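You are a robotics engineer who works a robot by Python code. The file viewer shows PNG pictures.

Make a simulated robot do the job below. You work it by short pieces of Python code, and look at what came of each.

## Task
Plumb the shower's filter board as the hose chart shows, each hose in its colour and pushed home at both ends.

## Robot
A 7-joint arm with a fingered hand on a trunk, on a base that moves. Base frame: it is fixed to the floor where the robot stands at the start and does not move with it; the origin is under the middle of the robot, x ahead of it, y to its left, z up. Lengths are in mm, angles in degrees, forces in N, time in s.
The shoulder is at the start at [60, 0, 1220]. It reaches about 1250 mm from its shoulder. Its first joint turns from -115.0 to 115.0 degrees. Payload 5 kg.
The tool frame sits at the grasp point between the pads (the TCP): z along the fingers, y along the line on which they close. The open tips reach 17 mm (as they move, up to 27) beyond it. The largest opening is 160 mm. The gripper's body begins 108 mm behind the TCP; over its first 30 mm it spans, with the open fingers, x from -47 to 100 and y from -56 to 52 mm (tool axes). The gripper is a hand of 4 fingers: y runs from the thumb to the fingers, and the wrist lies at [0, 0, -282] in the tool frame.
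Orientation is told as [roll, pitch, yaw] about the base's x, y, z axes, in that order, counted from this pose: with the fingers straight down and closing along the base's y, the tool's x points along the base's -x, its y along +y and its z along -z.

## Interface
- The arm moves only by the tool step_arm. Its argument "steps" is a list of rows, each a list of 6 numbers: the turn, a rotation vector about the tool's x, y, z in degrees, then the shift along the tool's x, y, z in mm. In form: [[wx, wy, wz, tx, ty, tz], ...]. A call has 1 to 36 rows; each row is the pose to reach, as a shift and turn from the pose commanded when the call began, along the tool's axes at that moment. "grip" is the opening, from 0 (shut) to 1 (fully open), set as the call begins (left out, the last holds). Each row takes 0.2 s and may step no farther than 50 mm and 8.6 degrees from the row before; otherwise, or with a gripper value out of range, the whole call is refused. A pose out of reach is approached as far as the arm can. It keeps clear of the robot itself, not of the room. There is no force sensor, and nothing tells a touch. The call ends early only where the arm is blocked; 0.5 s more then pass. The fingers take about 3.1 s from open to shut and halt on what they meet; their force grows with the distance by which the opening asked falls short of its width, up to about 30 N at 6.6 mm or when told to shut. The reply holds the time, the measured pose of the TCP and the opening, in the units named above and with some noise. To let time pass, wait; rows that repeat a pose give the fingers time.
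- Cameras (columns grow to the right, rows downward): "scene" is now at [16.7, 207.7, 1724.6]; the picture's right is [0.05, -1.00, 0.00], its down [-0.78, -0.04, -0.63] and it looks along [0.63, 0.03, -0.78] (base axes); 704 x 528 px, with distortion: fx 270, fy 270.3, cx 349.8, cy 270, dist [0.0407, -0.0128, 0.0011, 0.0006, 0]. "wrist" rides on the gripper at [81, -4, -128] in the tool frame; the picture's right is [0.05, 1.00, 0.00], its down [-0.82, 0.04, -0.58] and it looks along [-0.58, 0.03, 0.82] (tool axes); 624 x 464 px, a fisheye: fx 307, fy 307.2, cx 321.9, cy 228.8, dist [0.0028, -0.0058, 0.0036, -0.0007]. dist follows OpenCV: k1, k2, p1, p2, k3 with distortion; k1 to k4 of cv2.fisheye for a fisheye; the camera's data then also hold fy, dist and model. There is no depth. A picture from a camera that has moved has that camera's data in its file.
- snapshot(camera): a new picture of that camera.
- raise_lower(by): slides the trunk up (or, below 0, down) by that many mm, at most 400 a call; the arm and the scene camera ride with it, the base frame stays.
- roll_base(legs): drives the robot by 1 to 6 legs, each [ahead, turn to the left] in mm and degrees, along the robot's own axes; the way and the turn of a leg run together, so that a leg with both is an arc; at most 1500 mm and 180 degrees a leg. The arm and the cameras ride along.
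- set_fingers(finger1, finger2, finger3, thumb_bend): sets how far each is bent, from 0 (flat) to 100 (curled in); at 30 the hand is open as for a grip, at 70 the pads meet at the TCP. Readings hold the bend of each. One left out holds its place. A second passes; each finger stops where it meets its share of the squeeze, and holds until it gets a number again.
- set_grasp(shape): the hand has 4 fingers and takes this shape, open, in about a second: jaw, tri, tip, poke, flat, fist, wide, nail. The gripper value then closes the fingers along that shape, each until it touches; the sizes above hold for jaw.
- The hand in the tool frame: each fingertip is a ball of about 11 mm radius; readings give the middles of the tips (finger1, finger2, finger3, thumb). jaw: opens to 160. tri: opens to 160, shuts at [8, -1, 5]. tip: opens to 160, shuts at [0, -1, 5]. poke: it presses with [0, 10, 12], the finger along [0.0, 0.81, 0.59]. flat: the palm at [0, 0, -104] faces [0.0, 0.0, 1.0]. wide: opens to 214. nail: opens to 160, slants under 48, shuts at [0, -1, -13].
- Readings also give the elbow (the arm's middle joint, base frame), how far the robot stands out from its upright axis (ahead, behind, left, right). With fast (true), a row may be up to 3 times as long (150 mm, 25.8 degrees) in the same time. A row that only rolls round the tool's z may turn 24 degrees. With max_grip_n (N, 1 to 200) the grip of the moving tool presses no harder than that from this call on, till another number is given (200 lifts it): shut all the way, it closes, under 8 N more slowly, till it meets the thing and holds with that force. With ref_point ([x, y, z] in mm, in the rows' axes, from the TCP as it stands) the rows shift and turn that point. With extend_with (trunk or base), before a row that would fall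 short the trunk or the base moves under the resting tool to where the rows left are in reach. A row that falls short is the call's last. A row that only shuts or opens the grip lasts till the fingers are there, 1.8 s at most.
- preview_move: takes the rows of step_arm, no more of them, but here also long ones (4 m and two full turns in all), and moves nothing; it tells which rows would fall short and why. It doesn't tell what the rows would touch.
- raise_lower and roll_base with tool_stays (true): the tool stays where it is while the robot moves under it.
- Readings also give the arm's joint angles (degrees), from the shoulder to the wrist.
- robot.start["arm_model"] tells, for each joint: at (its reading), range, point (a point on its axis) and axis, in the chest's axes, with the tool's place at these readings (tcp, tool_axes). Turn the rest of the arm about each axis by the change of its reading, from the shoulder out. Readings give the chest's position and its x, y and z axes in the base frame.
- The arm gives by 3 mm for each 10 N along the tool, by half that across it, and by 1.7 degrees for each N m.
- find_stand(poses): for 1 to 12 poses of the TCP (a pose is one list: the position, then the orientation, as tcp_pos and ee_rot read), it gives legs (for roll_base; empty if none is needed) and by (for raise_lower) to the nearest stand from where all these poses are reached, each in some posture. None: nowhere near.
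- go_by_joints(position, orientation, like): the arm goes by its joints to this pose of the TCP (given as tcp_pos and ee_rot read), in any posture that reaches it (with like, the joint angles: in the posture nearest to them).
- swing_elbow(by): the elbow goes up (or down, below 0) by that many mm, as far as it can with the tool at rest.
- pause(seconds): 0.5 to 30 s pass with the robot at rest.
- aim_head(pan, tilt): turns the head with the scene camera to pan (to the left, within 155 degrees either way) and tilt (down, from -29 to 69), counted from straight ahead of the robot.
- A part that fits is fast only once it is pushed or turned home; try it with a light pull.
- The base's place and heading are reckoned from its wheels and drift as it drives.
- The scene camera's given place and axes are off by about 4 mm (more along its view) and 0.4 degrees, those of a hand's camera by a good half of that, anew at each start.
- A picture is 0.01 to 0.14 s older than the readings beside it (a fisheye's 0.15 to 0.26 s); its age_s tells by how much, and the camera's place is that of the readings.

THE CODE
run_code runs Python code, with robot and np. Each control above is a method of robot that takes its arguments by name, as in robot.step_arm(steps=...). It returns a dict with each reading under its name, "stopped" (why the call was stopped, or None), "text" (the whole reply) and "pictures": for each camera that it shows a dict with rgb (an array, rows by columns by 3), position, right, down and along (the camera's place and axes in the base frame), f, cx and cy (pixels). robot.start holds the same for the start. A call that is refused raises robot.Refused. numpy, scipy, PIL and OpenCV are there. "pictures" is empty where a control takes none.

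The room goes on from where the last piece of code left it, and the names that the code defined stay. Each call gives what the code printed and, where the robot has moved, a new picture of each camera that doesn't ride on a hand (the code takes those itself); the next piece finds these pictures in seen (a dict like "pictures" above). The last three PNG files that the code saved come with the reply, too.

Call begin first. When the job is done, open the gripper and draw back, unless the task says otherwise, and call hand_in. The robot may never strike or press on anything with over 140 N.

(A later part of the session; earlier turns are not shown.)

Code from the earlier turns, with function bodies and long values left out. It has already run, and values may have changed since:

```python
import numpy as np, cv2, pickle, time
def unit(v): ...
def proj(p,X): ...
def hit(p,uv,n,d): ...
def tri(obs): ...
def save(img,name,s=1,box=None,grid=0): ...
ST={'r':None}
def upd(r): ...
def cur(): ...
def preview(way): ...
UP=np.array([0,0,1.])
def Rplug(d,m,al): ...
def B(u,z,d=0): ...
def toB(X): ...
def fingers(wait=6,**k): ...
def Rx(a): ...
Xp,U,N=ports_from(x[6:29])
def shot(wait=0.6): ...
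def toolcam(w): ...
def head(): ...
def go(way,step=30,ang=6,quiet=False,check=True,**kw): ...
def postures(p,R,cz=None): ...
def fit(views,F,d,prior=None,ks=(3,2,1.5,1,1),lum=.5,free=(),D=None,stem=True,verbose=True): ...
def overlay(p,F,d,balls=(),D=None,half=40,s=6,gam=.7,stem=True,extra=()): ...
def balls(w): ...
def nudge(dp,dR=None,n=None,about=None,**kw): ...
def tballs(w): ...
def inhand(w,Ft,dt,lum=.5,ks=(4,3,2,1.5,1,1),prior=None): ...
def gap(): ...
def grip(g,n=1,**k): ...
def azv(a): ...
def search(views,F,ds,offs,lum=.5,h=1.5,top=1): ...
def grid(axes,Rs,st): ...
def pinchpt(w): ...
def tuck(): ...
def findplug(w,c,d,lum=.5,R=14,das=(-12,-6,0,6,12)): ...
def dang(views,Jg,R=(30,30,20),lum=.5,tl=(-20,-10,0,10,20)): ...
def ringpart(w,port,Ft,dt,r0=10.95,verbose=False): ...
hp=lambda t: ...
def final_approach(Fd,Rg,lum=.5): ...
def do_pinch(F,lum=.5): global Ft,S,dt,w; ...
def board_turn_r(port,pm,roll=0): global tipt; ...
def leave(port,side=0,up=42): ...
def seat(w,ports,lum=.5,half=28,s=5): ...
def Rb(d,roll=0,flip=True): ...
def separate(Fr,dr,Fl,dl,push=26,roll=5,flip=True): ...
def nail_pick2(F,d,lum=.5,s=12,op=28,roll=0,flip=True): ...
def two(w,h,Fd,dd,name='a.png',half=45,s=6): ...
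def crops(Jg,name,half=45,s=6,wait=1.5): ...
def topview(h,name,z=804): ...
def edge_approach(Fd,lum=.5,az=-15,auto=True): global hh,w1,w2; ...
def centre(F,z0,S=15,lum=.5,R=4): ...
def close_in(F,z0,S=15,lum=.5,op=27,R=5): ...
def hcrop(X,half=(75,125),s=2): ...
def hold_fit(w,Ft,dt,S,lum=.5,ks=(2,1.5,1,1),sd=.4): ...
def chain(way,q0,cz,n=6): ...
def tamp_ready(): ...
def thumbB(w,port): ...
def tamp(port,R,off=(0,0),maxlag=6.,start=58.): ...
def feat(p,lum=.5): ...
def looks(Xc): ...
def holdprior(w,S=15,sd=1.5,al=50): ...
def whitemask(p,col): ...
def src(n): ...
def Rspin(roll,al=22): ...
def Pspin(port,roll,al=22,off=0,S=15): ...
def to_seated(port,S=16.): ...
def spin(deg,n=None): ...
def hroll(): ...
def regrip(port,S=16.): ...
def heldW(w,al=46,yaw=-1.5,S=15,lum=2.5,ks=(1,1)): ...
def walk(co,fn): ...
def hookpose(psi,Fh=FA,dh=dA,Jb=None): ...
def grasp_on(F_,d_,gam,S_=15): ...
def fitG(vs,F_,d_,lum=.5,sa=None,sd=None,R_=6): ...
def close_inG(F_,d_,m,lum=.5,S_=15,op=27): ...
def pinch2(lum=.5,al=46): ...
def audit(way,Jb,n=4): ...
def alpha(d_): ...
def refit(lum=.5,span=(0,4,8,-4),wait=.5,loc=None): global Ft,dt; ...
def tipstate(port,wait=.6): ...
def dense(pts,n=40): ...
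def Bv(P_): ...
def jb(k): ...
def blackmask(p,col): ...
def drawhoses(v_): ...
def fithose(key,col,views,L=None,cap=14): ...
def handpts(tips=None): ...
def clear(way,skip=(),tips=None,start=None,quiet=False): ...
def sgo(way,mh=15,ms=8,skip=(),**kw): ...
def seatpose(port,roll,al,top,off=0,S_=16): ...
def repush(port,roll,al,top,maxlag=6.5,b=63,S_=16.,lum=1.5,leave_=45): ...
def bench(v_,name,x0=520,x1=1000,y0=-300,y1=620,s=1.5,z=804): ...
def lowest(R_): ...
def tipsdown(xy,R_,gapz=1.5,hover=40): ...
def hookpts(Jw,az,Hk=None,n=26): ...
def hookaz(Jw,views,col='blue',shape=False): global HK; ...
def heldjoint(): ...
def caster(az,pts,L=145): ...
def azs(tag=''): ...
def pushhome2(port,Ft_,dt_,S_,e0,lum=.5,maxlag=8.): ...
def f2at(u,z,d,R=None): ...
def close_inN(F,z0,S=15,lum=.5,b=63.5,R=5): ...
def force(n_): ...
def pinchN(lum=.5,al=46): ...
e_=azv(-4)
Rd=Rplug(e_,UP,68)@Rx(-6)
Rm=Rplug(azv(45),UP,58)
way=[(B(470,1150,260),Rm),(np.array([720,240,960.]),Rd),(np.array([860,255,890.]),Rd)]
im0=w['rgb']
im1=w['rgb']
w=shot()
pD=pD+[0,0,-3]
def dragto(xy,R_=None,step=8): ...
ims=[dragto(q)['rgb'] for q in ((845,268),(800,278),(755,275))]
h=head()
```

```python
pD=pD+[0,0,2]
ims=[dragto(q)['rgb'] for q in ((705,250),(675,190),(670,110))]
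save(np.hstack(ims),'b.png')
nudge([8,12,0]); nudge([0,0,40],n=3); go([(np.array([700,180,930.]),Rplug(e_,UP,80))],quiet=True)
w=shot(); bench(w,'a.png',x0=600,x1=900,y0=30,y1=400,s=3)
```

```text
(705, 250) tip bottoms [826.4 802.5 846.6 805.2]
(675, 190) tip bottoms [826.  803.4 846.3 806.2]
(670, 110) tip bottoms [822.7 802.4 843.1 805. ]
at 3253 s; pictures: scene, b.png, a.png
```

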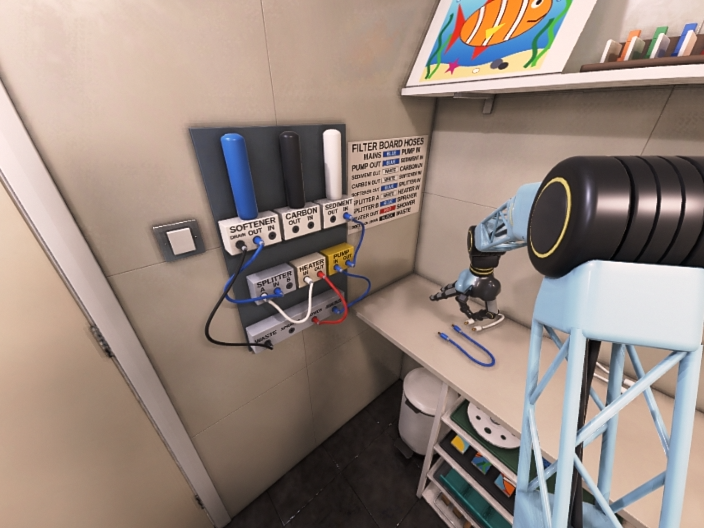

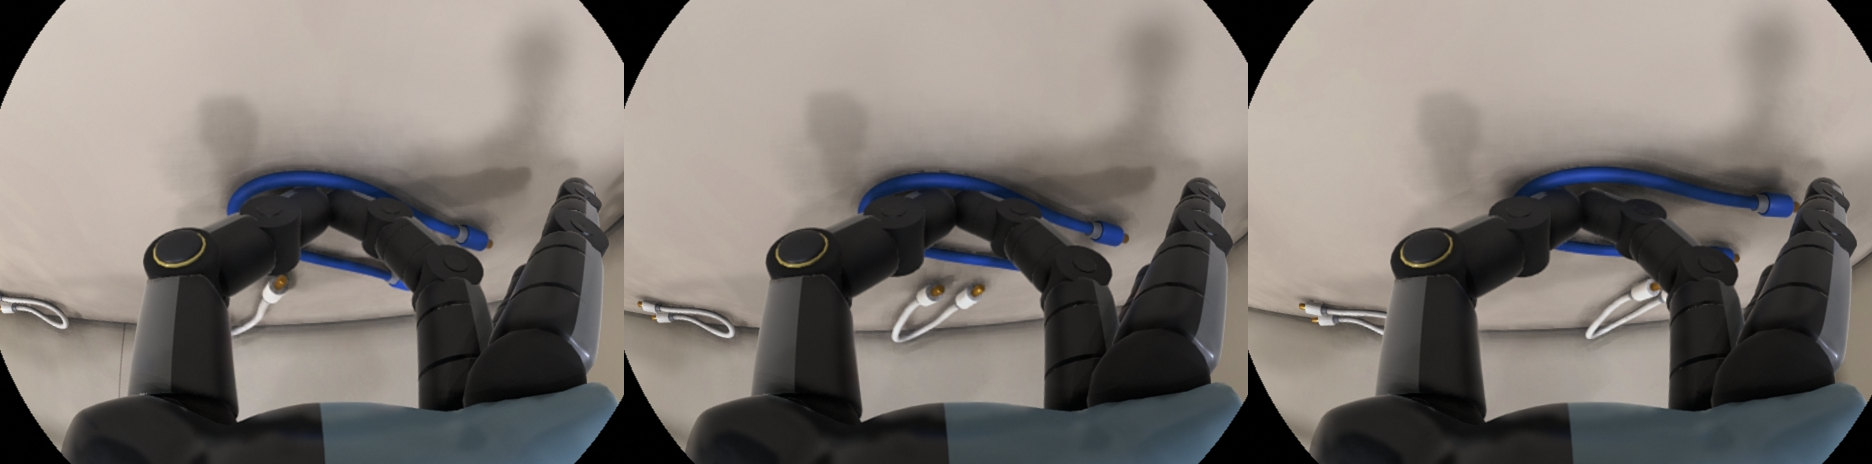

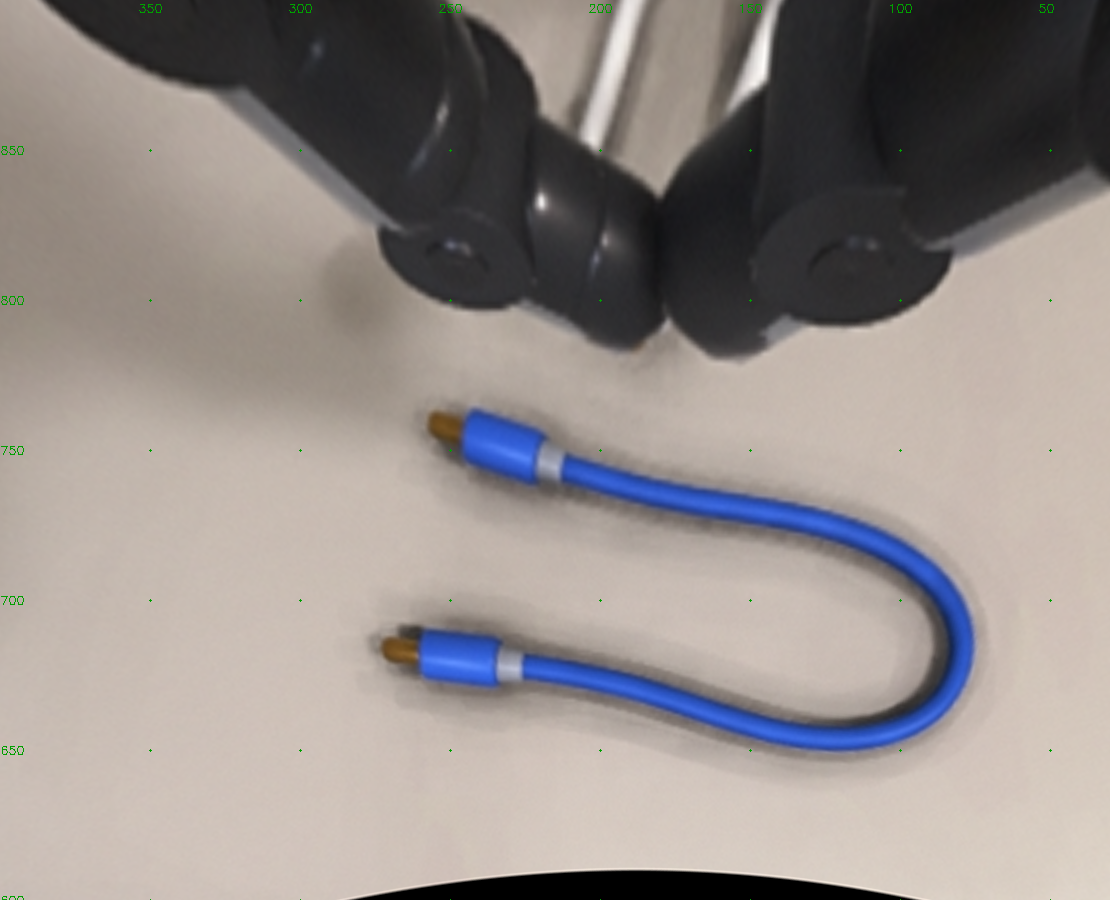

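```python
upd(robot.set_grasp(shape='nail')); grip(40/160,3,max_grip_n=200)
d=azv(75); go([(np.array([735,225,900.]),Rb(d,0,True))],quiet=True); print(ST['r']['joint angles'])
w=shot(1); Fr,dr=findplug(w,np.array([751,232.]),d); Fl,dl=findplug(w,np.array([681,247.]),azv(85))
print(Fr,dr,Fl,dl); save(w['rgb'],'a.png'); save(overlay(w,Fr,dr,balls(w),half=50,s=5),'b.png')
```

```text
[-0.7, 35.4, -22.5, 83.3, 14.3, 64.3, 36.1]
fit F [752.28 241.77 806.99] d [0.34, 0.94, 0.012] n 140 med px 0.231 {}
   score 7.5 az 70.1
fit F [680.74 256.56 807.34] d [0.14, 0.99, 0.008] n 140 med px 0.159 {}
   score 7.2 az 82.0
[752.28 241.77 806.99] [0.34 0.94 0.01] [680.74 256.56 807.34] [0.14 0.99 0.01]
at 3262 s; pictures: scene, a.png, b.png
```

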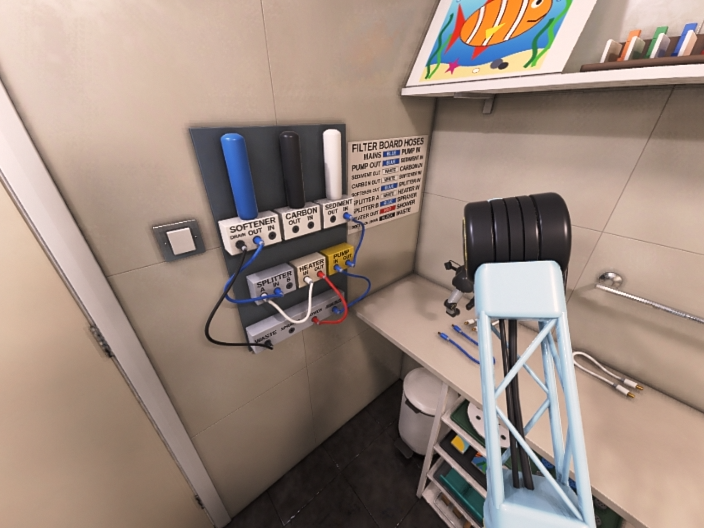

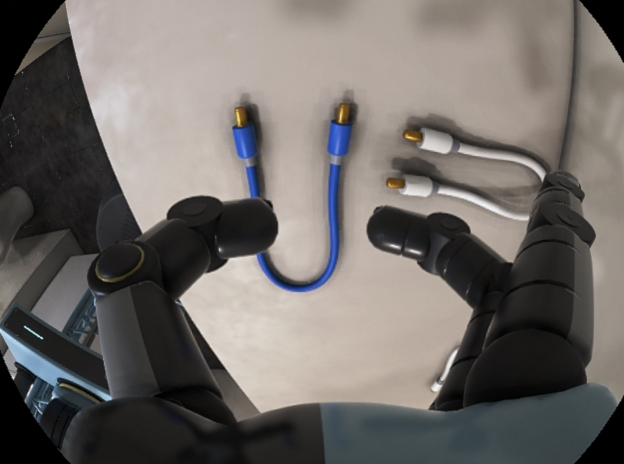

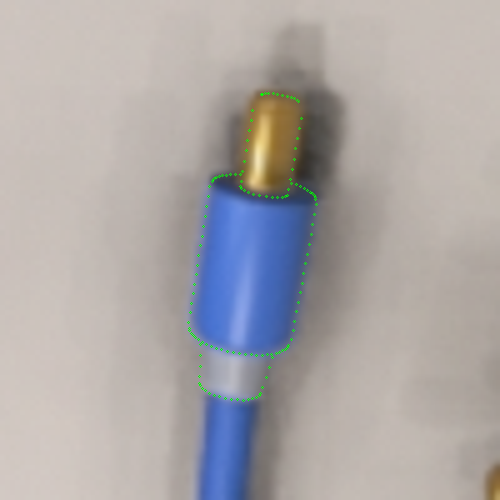

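```python
r_=nail_pick2(Fr,dr,.5,flip=True); print(gap())
```

```text
fit F [751.95 241.46 807.95] d [0.322, 0.947, 0.002] n 138 med px 0.25 {}
 pinch [748.86 230.95 794.44] f2 [771.44 222.7  811.51] th [723.79 240.08 812.54] f1 816.0 [1.0, 68.0, 0.0, 53.0]
nail 8.2 [26.0, 73.0, 13.0, 58.0] [[29.5, 95.7, 4.1], [0.2, 12.3, -11.6], [-30.0, 110.8, -3.2], [0.2, -19.5, -14.2]]
fit F [ 12.58  -1.97 -11.  ] d [0.998, -0.021, -0.052] n 104 med px 0.177 {}
31.906112267087632
at 3276 s; pictures: scene, a.png
```

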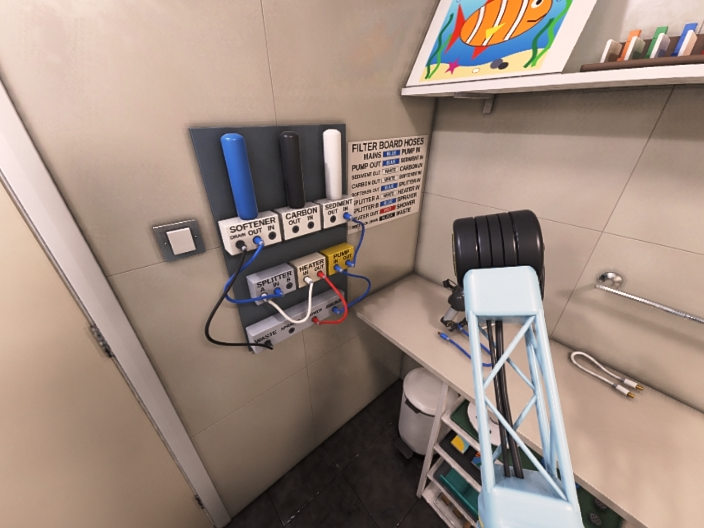

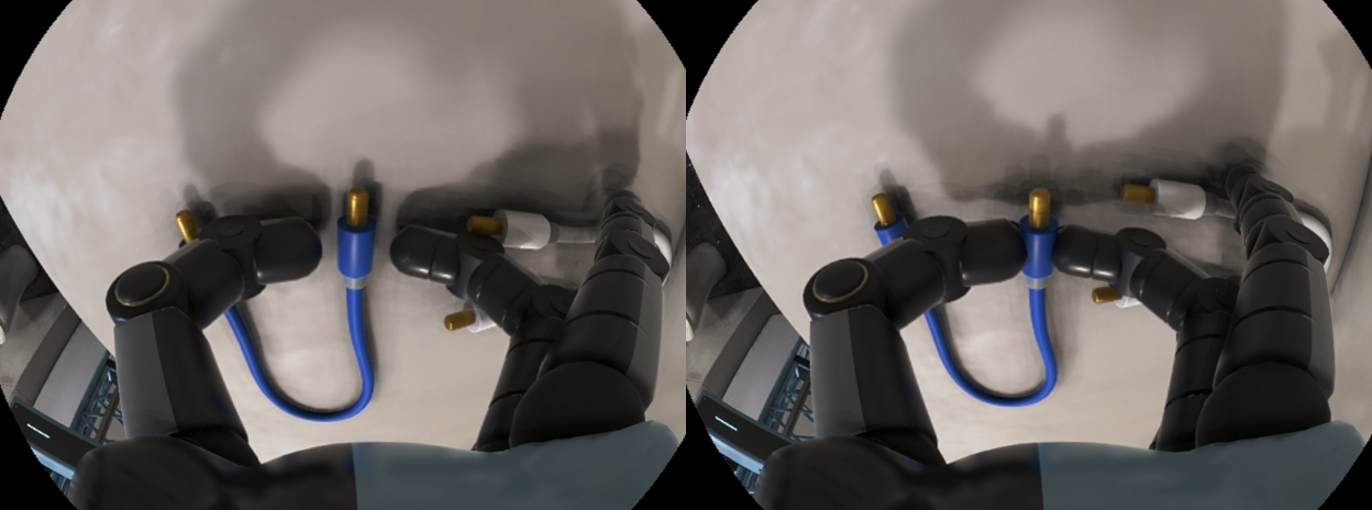

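```python
import linecache,re
ks=sorted([k for k in linecache.cache if str(k).startswith('code')],key=lambda k:int(re.sub(r'\D','',k) or 0))
p_,R_=cur(); go([(p_+[0,0,40],R_),(p_+[-20,15,150],R_)],step=12,quiet=True); print(gap())
SWIVEL[0]=True; RL=Rb(azv(125),0,True)
go([(np.array([660,320,990.]),Rb(azv(90),0,True)),(B(530,990,203),RL)],step=15,ang=5); go([(B(528,930,203),RL)],step=12,quiet=True); print(gap())
w,h=crops(B(495,815,275),'a.png',half=50,s=5); save(w['rgb'],'b.png',1.3)
Fd,dd=dang([w,h],B(495,815,275),R=(24,24,24),lum=.5,tl=(-10,0,10)); two(w,h,Fd,dd,'c.png')
```

```text
31.906112267087632
t 3283.3 pos [559.8 356.1 989.9] rot [  0.2  -0.2 -55.3] open 130.1 q [-10.6  24.6 -10.4  86.8   4.4  68.8  10.1] elbow [ 247.1   39.1 1398.3] chestz 960.6 stop None
31.906112267087632
fit F [509.8  281.59 793.3 ] d [-0.263, -0.151, -0.953] n 196 med px 0.513 {}
score 7.38 F [485.74 793.3  279.  ] joint [493.75 823.79 273.52] d [-0.25  0.17 -0.95]
at 3286 s; pictures: scene, a.png, b.png, c.png
```

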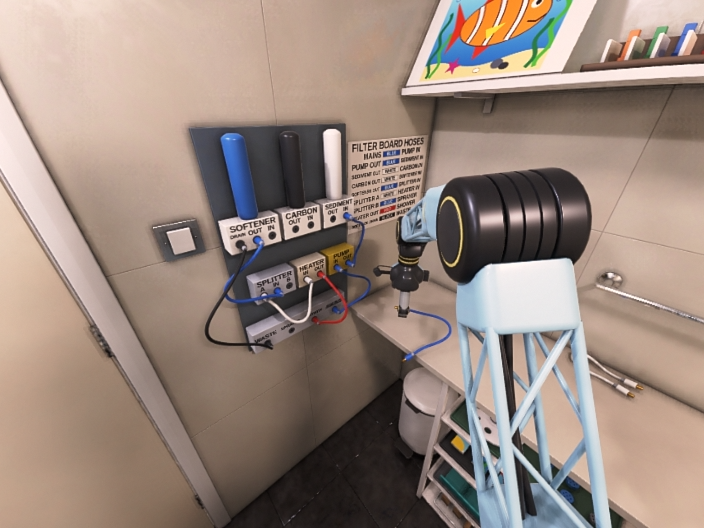

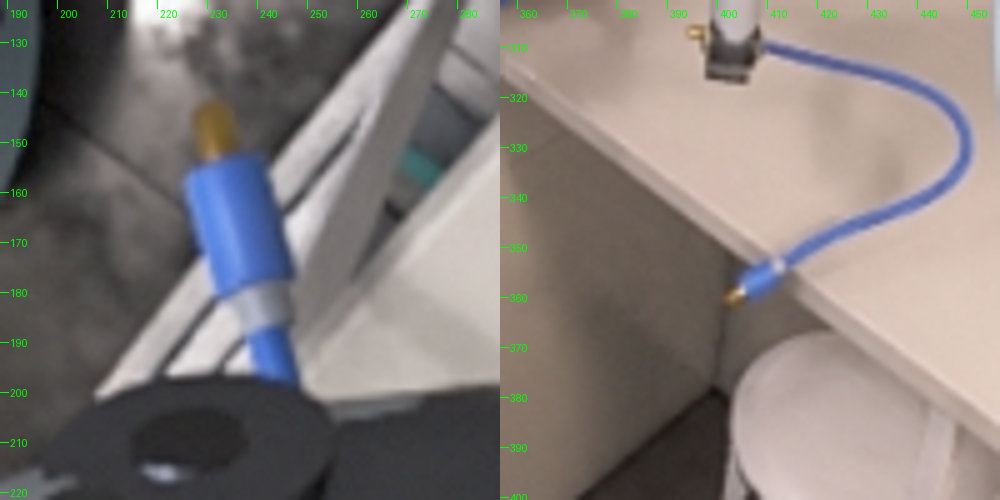

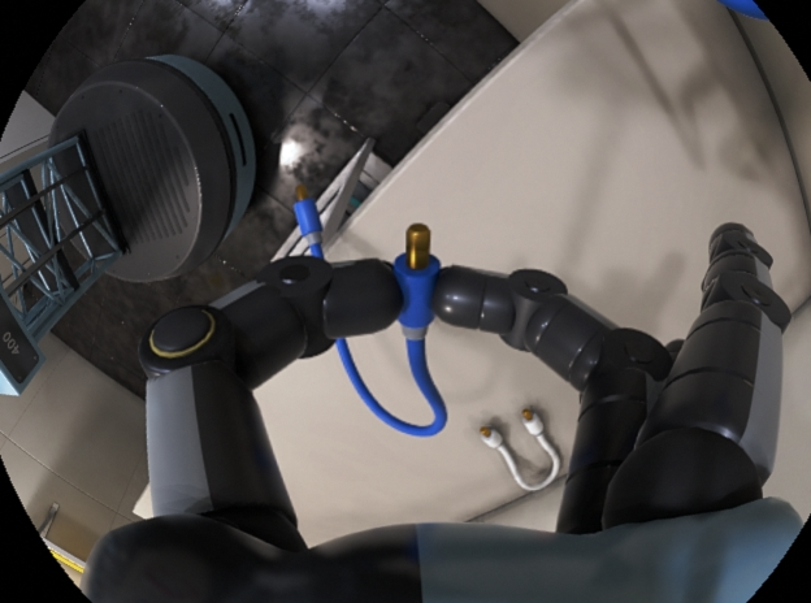

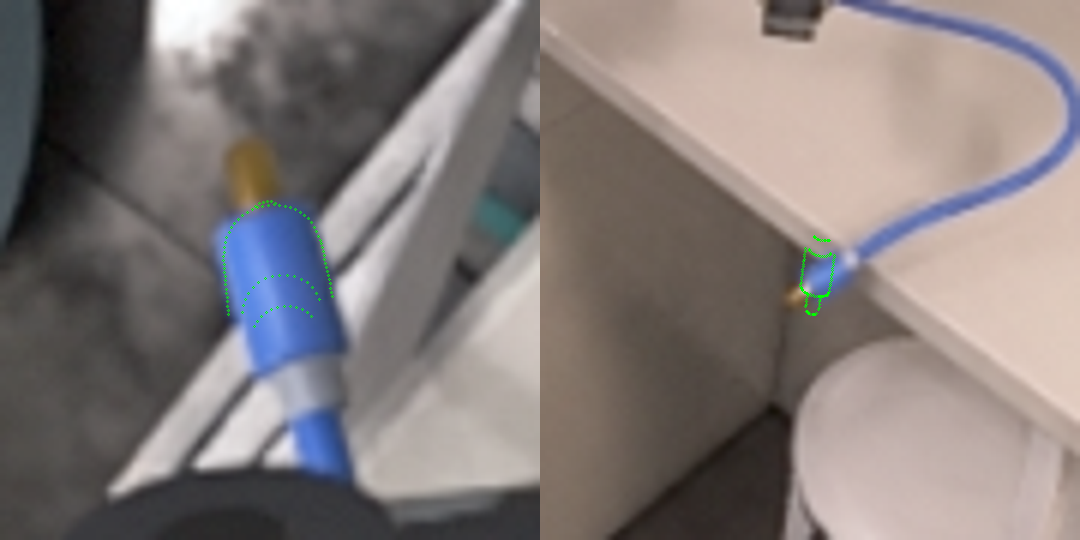

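```python
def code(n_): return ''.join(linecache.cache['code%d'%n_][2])
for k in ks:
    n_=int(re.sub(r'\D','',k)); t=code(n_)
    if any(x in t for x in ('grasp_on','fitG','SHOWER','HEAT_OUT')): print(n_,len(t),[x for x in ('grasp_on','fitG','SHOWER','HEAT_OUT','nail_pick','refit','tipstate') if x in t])
```

```text
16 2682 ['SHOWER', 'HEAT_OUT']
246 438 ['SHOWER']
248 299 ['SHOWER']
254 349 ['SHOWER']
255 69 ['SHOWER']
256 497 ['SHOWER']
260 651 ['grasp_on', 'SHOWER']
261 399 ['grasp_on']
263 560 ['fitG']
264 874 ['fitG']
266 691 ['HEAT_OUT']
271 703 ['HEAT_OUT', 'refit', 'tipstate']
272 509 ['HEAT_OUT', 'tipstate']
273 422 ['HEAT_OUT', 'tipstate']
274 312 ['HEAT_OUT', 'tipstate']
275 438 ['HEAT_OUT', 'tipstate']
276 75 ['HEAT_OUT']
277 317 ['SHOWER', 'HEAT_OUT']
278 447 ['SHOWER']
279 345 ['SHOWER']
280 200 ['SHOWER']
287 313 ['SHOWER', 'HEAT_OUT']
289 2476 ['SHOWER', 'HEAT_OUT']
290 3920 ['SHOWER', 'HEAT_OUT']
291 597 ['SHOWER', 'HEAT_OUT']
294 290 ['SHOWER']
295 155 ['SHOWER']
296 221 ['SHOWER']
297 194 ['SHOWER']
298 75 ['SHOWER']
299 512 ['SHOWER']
at 3286 s; pictures: none, as the robot has not moved
```

```python
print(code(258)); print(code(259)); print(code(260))
hs=[hcrop(B(530,880,260),(60,50),4)]
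go([(B(528,1040,203),RL)],step=12,quiet=True); upd(robot.pause(seconds=2)); hs.append(hcrop(B(530,970,260),(60,50),4))
w=shot(); print(gap()); r_=inhand(w,np.array([12.5,-2,-11.]),np.array([1.,0,-.05]),lum=.5)
save(np.hstack(hs),'a.png'); save(w['rgb'],'b.png',1.3)
```

```text
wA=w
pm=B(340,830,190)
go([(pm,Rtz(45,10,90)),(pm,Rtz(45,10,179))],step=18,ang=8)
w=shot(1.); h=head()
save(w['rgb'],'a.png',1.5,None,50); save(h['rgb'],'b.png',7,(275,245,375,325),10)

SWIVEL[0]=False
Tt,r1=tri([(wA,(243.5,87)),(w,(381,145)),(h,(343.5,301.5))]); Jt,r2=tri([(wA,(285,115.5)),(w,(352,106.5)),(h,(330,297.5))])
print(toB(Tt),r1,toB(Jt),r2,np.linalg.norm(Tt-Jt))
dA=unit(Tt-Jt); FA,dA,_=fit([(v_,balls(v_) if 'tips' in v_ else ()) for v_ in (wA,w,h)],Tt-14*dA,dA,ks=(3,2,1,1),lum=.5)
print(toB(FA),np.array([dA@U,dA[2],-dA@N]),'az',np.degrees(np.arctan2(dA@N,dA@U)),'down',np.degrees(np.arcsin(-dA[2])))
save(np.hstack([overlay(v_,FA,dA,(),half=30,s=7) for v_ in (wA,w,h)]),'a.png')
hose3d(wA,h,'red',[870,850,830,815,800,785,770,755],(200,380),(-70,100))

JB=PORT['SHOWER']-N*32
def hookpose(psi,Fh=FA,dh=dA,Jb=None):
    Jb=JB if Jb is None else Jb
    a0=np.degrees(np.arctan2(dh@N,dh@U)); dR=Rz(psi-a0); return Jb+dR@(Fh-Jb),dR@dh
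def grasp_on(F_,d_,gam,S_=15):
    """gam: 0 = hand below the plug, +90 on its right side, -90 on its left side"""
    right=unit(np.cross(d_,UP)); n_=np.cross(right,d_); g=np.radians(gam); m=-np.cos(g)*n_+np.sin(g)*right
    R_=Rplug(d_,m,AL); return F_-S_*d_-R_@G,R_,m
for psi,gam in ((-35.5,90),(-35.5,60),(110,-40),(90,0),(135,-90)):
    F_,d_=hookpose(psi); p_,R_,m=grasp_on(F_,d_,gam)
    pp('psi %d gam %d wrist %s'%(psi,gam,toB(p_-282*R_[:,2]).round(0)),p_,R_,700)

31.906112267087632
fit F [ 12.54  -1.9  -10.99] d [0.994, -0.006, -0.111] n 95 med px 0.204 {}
at 3292 s; pictures: scene, a.png, b.png
```

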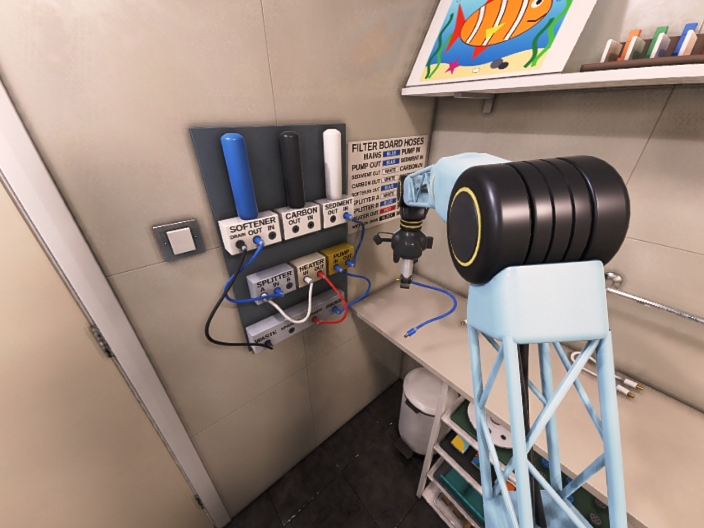

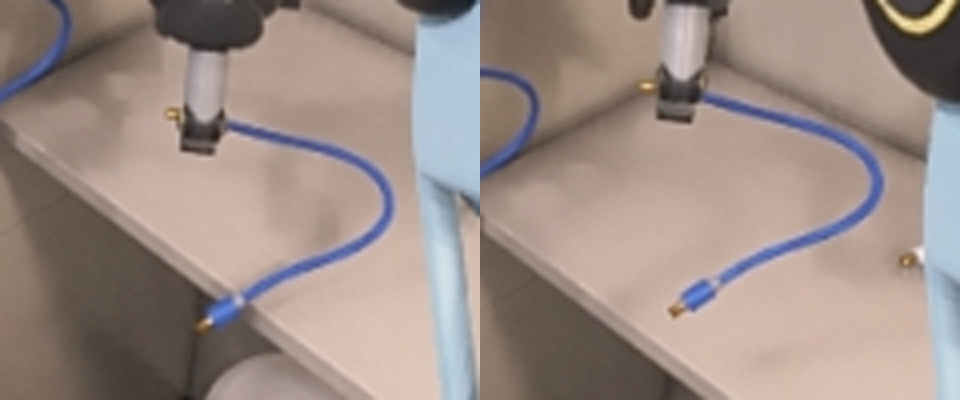

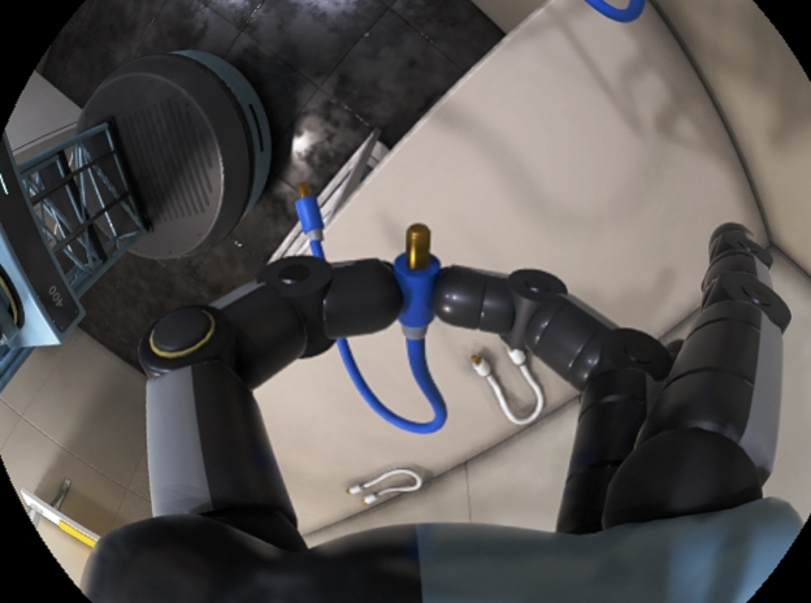

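```python
go([(B(528,930,203),RL),(B(526,905,203),RL),(B(530,855,203),RL)],step=8,quiet=True)
RL=Rb(azv(125),3,True); go([(B(533,822,203),RL)],step=8,quiet=True)
w=shot(1); h=head(); print(gap())
save(w['rgb'],'b.png',1.3); save(hcrop(B(520,810,260),(50,40),6),'a.png')
```

```text
31.906112267087632
at 3300 s; pictures: scene, b.png, a.png
```

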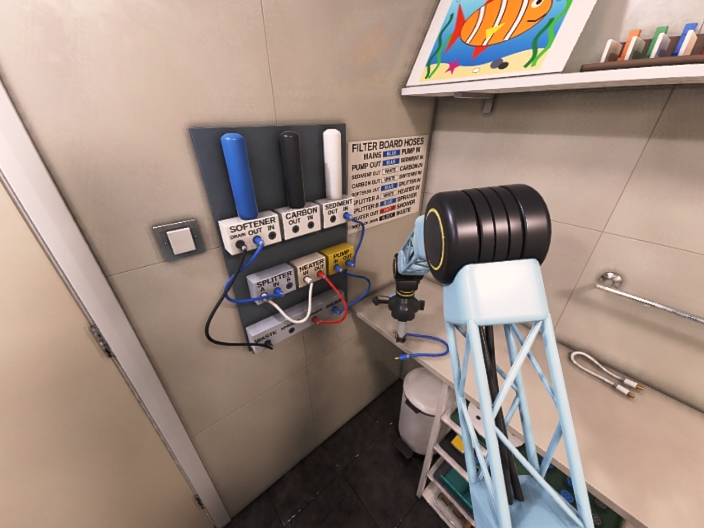

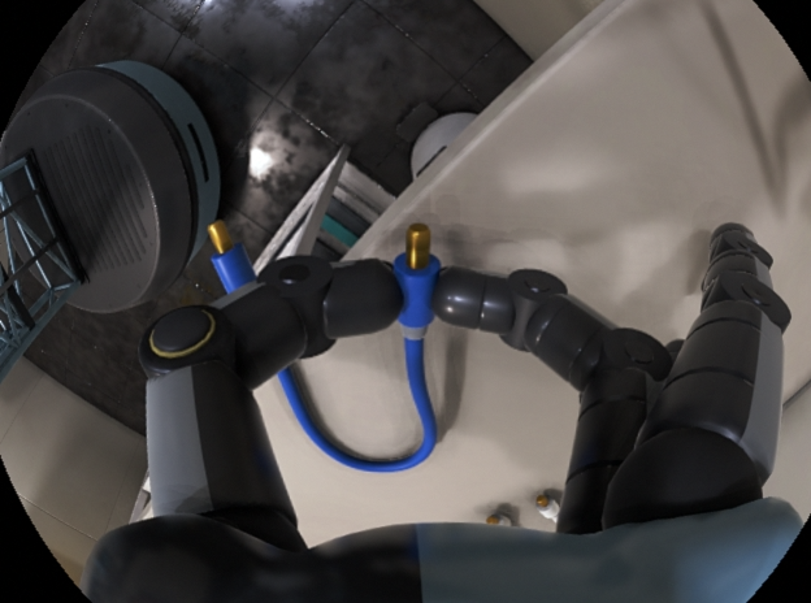

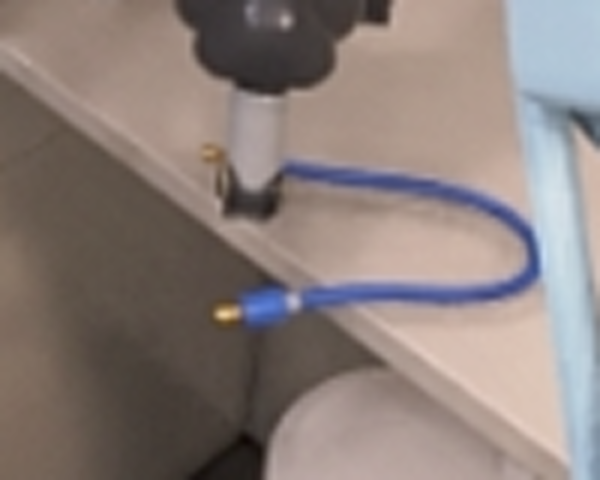

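```python
def findG(views,Fg,azs_,downs,R_=(15,15,8),lum=.5,st=2):
    V=[(v_,balls(v_) if 'tips' in v_ else ()) for v_ in views]
    ds=[np.cos(np.radians(dn))*azv(a)-np.sin(np.radians(dn))*UP for a in azs_ for dn in downs]
    b=search(V,Fg,[ds[len(ds)//2]],grid([U,N,UP],R_,[st,st,st]),lum=lum)
    b=search(V,b[1],ds,grid([U,N,UP],(4,4,4),[2,2,2]),lum=lum)
    F_,d_,_=fit(V,b[1],b[2],prior=lambda F2,d2:(d2-b[2])*10,ks=(3,2,1,1),lum=lum)
    print('score %.1f'%b[0],'F',toB(F_),'pinch',toB(F_-15*d_),'az %.1f down %.1f'%(np.degrees(np.arctan2(d_[1],d_[0])),np.degrees(np.arcsin(-d_[2])))); return F_,d_
Tt=hit(w,(167,173),np.array([0,0,800.]),UP) if 0 else None
c0=proj(h,B(520,810,260)); Tt,rr=tri([(w,(166.5,172)),(h,(round(c0[0])-50+216/6,round(c0[1])-40+314/6))]); print(toB(Tt),rr)
FA,dA=findG([w,h],Tt-14*azv(140),(125,135,145,155,165),(0,7,14),R_=(8,8,8)); two(w,h,FA,dA,'c.png')
```

```text
[457.23 790.3  254.91] [0.05 0.01]
fit F [493.56 301.78 796.1 ] d [-0.783, 0.603, -0.153] n 256 med px 0.212 {}
score 7.1 F [467.95 796.1  260.16] pinch [480.38 798.4  268.25] az 142.4 down 8.8
at 3300 s; pictures: c.png
```

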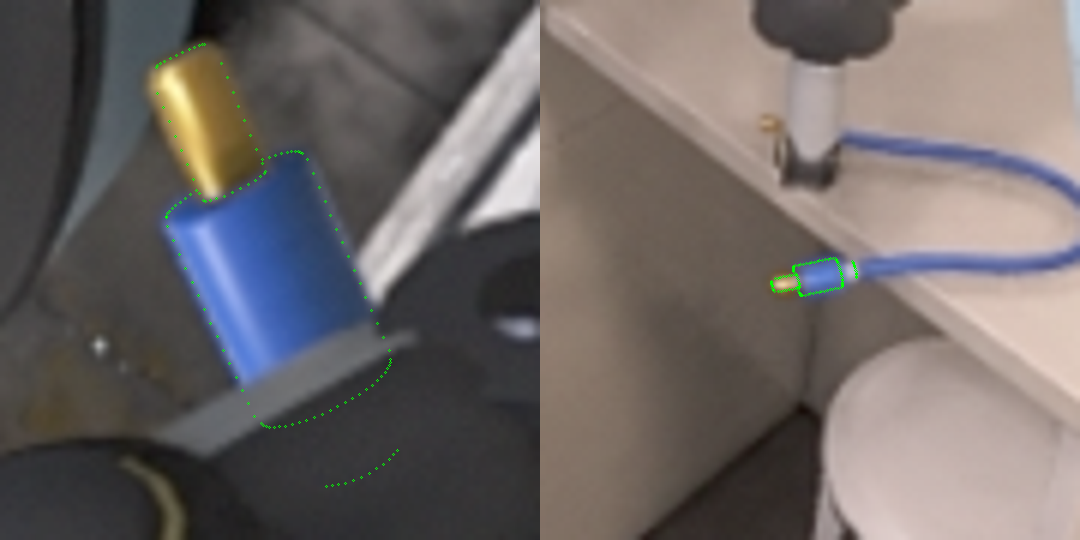

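```python
go([(B(534,812,203),RL),(B(535,803,203),RL)],step=4,quiet=True)
grip(22/160,3,max_grip_n=200); upd(robot.pause(seconds=1.)); nudge(UP*25,n=4); go([(B(520,890,235),RL)],step=15,quiet=True)
w=shot(1.5); h=head()
FA,dA=findG([w,h],FA,(130,137,144,151),(0,7,14,21),R_=(10,10,10)); two(w,h,FA,dA,'c.png'); save(w['rgb'],'b.png',1.2)
PG,RG,mG=grasp_on(FA,dA,180); print(mG)
for nm,t_ in (('cam',[81,-4,-128]),('f1',[30,126,-16]),('f3',[-30,126,-16]),('wrist',[0,0,-282]),('thumbk',[0,-57,-28]),('thumb',[0,-30,4])): print(nm,toB(PG+RG@t_).round(0))
print(ST['r']['joint angles']); print([np.round(q,0).tolist() for q in postures(PG,RG)])
```

```text
fit F [495.52 303.5  796.91] d [-0.77, 0.626, -0.124] n 256 med px 0.24 {}
score 8.6 F [469.77 796.91 258.3 ] pinch [482.03 798.77 266.73] az 140.9 down 7.1
[-0.1   0.08  0.99]
cam [604. 855. 346.]
f1 [441. 797. 392.]
f3 [401. 834. 365.]
wrist [ 625. 1027.  366.]
thumbk [531. 825. 231.]
thumb [499. 800. 243.]
[-10.6, 24.3, -10.6, 100.9, 4.2, 52.2, 8.7]
[[60.0, 60.0, 71.0, 106.0, -23.0, 53.0, -172.0], [0.0, 35.0, -17.0, 106.0, 49.0, 66.0, 128.0], [-24.0, 45.0, -51.0, 106.0, -114.0, -83.0, -63.0], [-13.0, 38.0, -34.0, 106.0, 57.0, 74.0, 122.0], [16.0, 34.0, 4.0, 106.0, 39.0, 60.0, 136.0], [-12.0, 38.0, -33.0, 106.0, -123.0, -73.0, -57.0], [35.0, 37.0, 29.0, 106.0, 24.0, 53.0, 148.0], [2.0, 34.0, -13.0, 106.0, -132.0, -65.0, -51.0], [63.0, 74.0, 85.0, 106.0, -42.0, 61.0, -156.0], [48.0, 44.0, 48.0, 106.0, 8.0, 50.0, 162.0]]
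at 3308 s; pictures: scene, c.png, b.png
```

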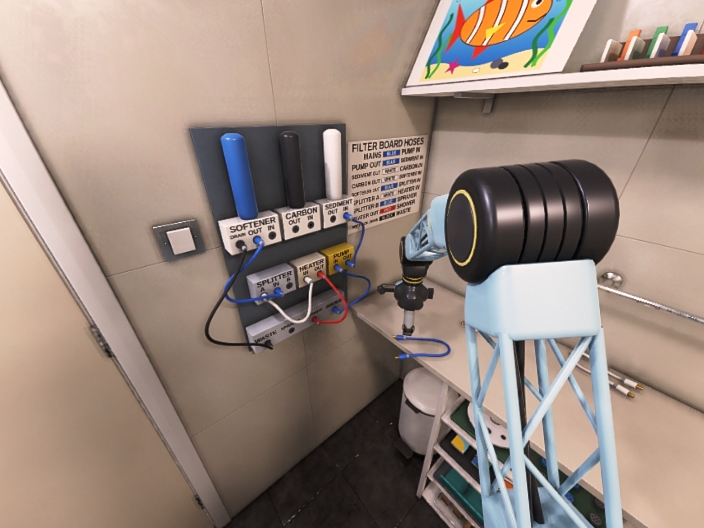

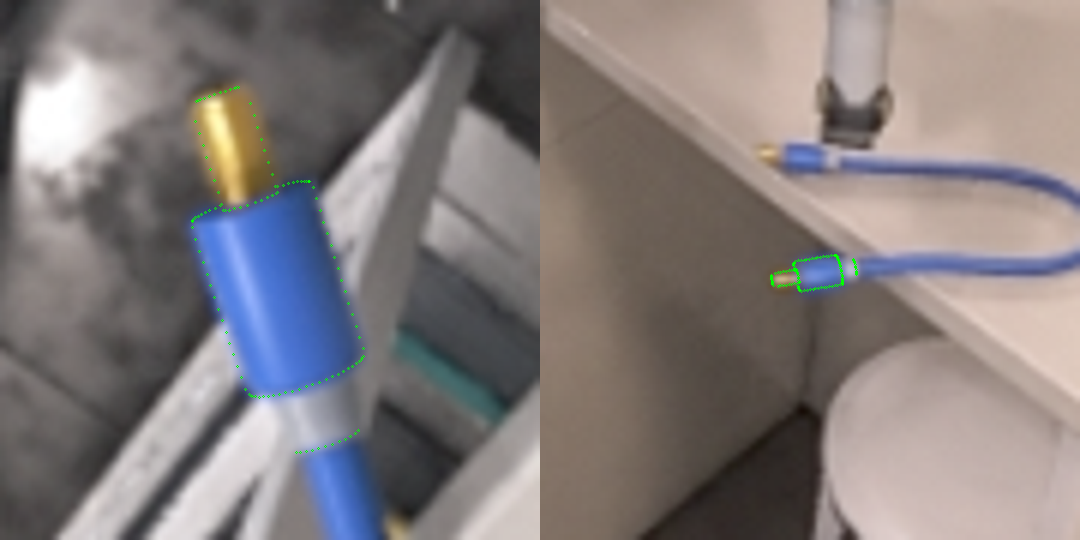

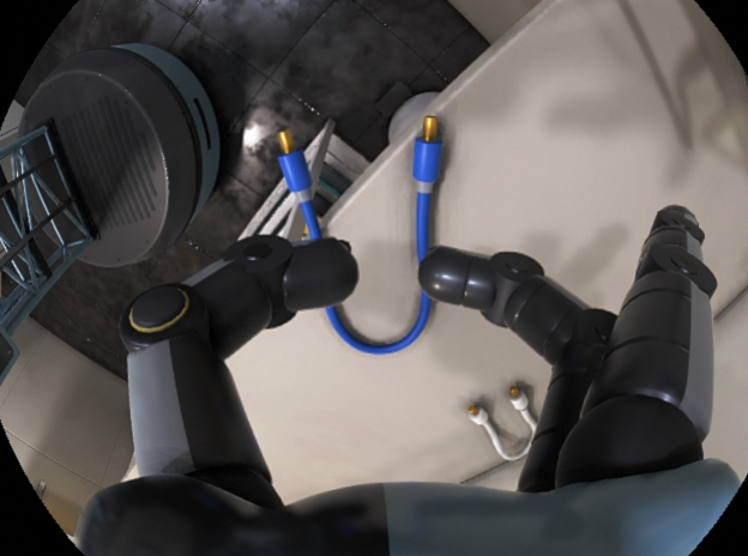

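```python
SWIVEL[0]=False
pq=B(520,960,280)
go([(pq,Rb(azv(45),0,True))],step=20,ang=8,quiet=True); go([(pq,Rb(azv(-39),0,True))],step=20,ang=8,quiet=True)
upd(robot.set_grasp(shape='tip')); grip(34/160,3,max_grip_n=200)
print(preview([(PG+mG*120,RG),(PG,RG)]))
go([(PG+mG*120,RG)],step=15,ang=5); wv=[shot(1)]
for s_ in (75,42):
    go([(PG+mG*s_,RG)],step=12,quiet=True); wv.append(shot(1))
F,d=fitG(wv,FA,dA); print(toB(F),toB(FA),np.degrees(np.arccos(d@dA)))
save(np.hstack([overlay(v_,F,d,balls(v_),half=35,s=6) for v_ in wv]),'b.png'); save(wv[-1]['rgb'],'a.png',1.3)
```

```text
every row is in reach
fingertips at the last pose, as now bent (base frame): [[458.0, 183.0, 792.0], [489.0, 274.0, 799.0], [420.0, 208.0, 832.0], [526.0, 318.0, 801.0]]
t 3319.6 pos [496.2 301.1 924. ] rot [ -0.4 -37.3 141.5] open 35.6 q [ -6.4  26.  -23.  103.5  46.3  75.2 136.5] elbow [ 271.2   27.7 1391. ] chestz 961.5 stop None
fit F [495.9  303.98 798.  ] d [-0.775, 0.621, -0.117] n 386 med px 0.216 {}
[470.1  798.   257.79] [469.77 796.91 258.3 ] 0.5711221576306178
at 3325 s; pictures: scene, b.png, a.png
```

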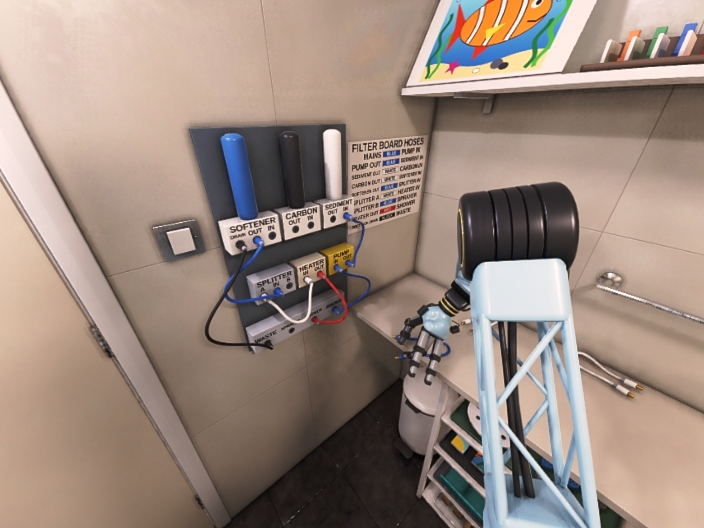

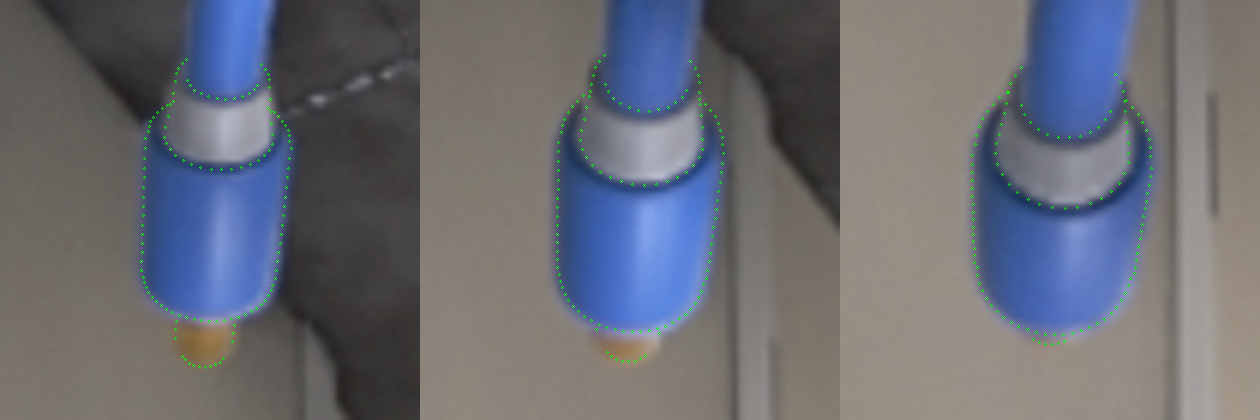

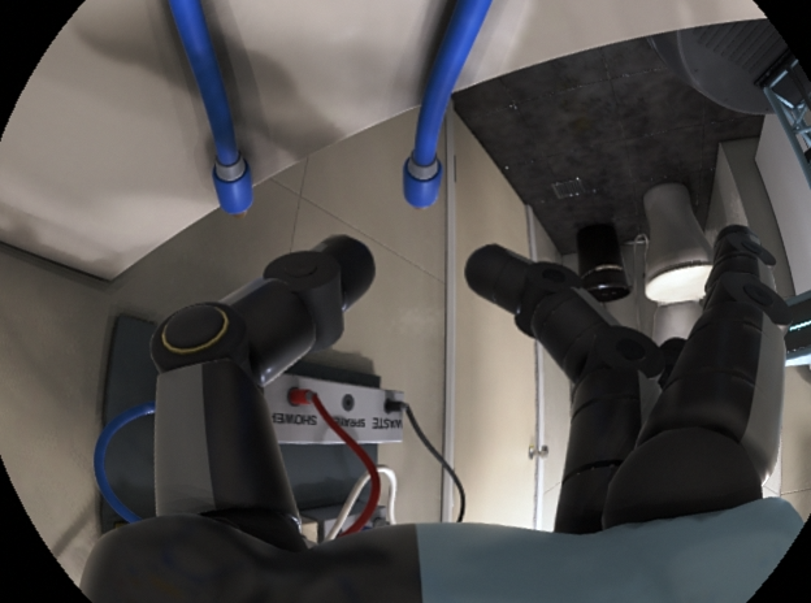

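```python
dG=unit(d+dA); mG=unit(mG-dG*(mG@dG))
w,F2,d2=close_inG(F,dG,mG); S=float((F2-pinchpt(w))@dG); print(S)
save(w['rgb'],'a.png',1.3); save(overlay(w,F2,d2,balls(w),half=45,s=6),'b.png')
```

```text
fit F [496.42 303.77 797.88] d [-0.775, 0.621, -0.117] n 120 med px 0.121 {}
fit F [496.19 303.5  797.31] d [-0.773, 0.623, -0.12] n 120 med px 0.092 {}
  err m,y,d [-0.32 -0.52  0.59]
15.592858539545734
at 3331 s; pictures: scene, a.png, b.png
```

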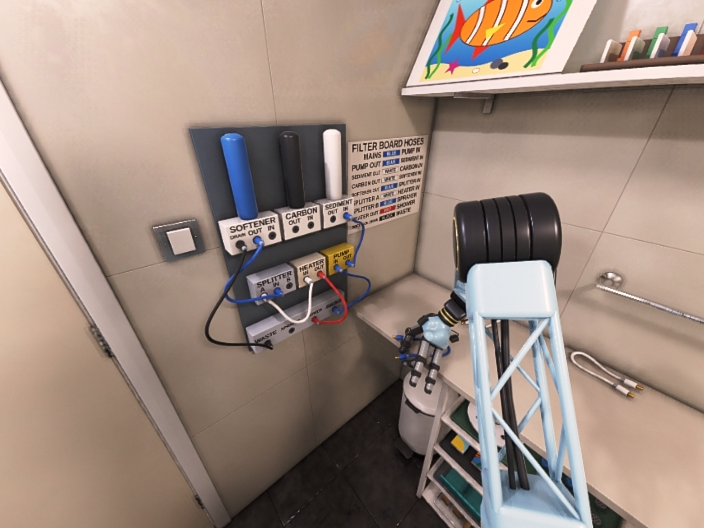

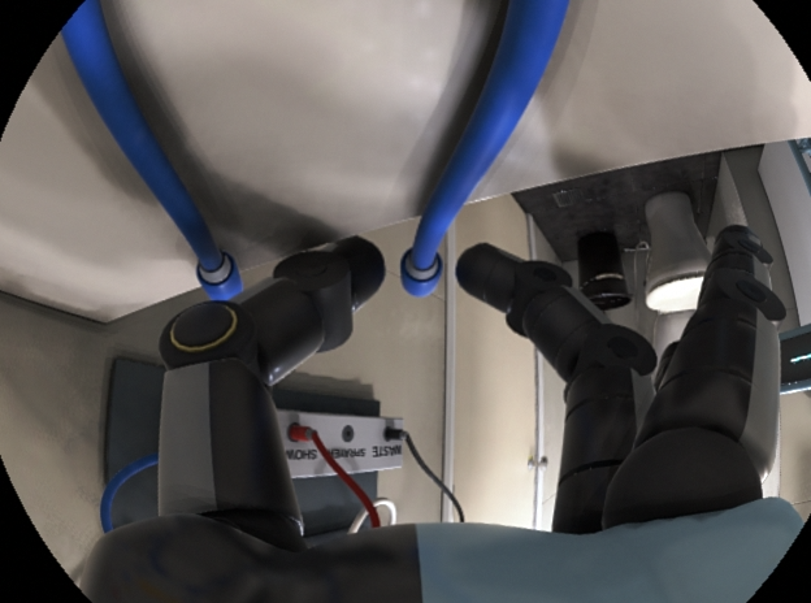

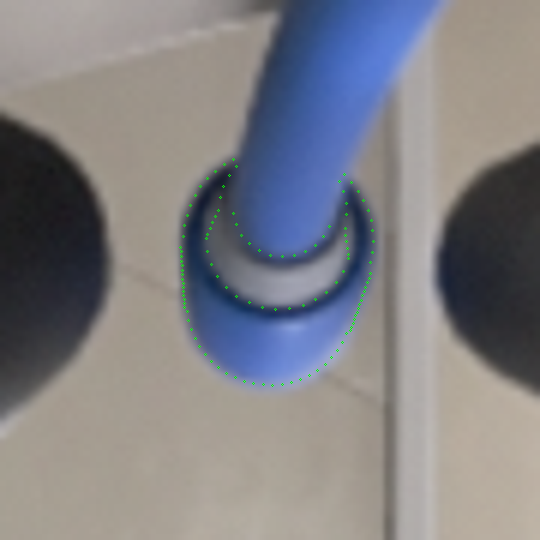

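```python
w,Ft,dt=pinch2(.5); ims=[overlay(toolcam(w),Ft,dt,tballs(w),half=40,s=5)]
p0,Rg=cur()
go([(p0+UP*30+U*5,Rg),(p0+UP*70+U*45,Rg)],step=8,quiet=True); fingers(finger1=0); tuck(); w=refit(); ims.append(overlay(toolcam(w),Ft,dt,tballs(w),half=40,s=5))
go([(p0+UP*220+U*90,Rg)],step=10,quiet=True); w=refit(wait=2); ims.append(overlay(toolcam(w),Ft,dt,tballs(w),half=40,s=5))
save(np.hstack(ims),'b.png'); save(w['rgb'],'a.png',1.2); print(ST['r']['joint angles'])
```

```text
tip 12.0 [27.0, 68.0, 26.0, 67.0] [[29.5, 95.4, 2.9], [0.5, 14.1, 5.8], [-30.1, 95.4, 4.2], [0.0, -17.9, 3.3]]
fit F [-10.43  -1.04  14.56] d [-0.716, -0.034, 0.697] n 77 med px 0.15 {}
   alpha 45.8 yaw -1.9 s -14.6 off [-0.26  0.02 -0.26] gap 32.1 tip [-20.46  -1.51  24.32]
fingers 132.6 [0.0, 68.0, 98.0, 67.0] [[30.5, 125.3, -14.9], [0.5, 14.1, 5.8], [-29.5, -25.9, -46.8], [0.0, -17.9, 3.3]]
t 3346.9 alpha 49.5 yaw -2.3 nose up -3.0 s 15.3 gap 32.1 [6.0, 6.0, 6.0, 5.9]
t 3352.6 alpha 50.3 yaw -1.9 nose up -2.2 s 15.1 gap 32.1 [5.9, 5.9, 5.9, 5.9]
[1.0, 29.9, -23.7, 83.9, 43.6, 90.7, 142.4]
at 3353 s; pictures: scene, b.png, a.png
```

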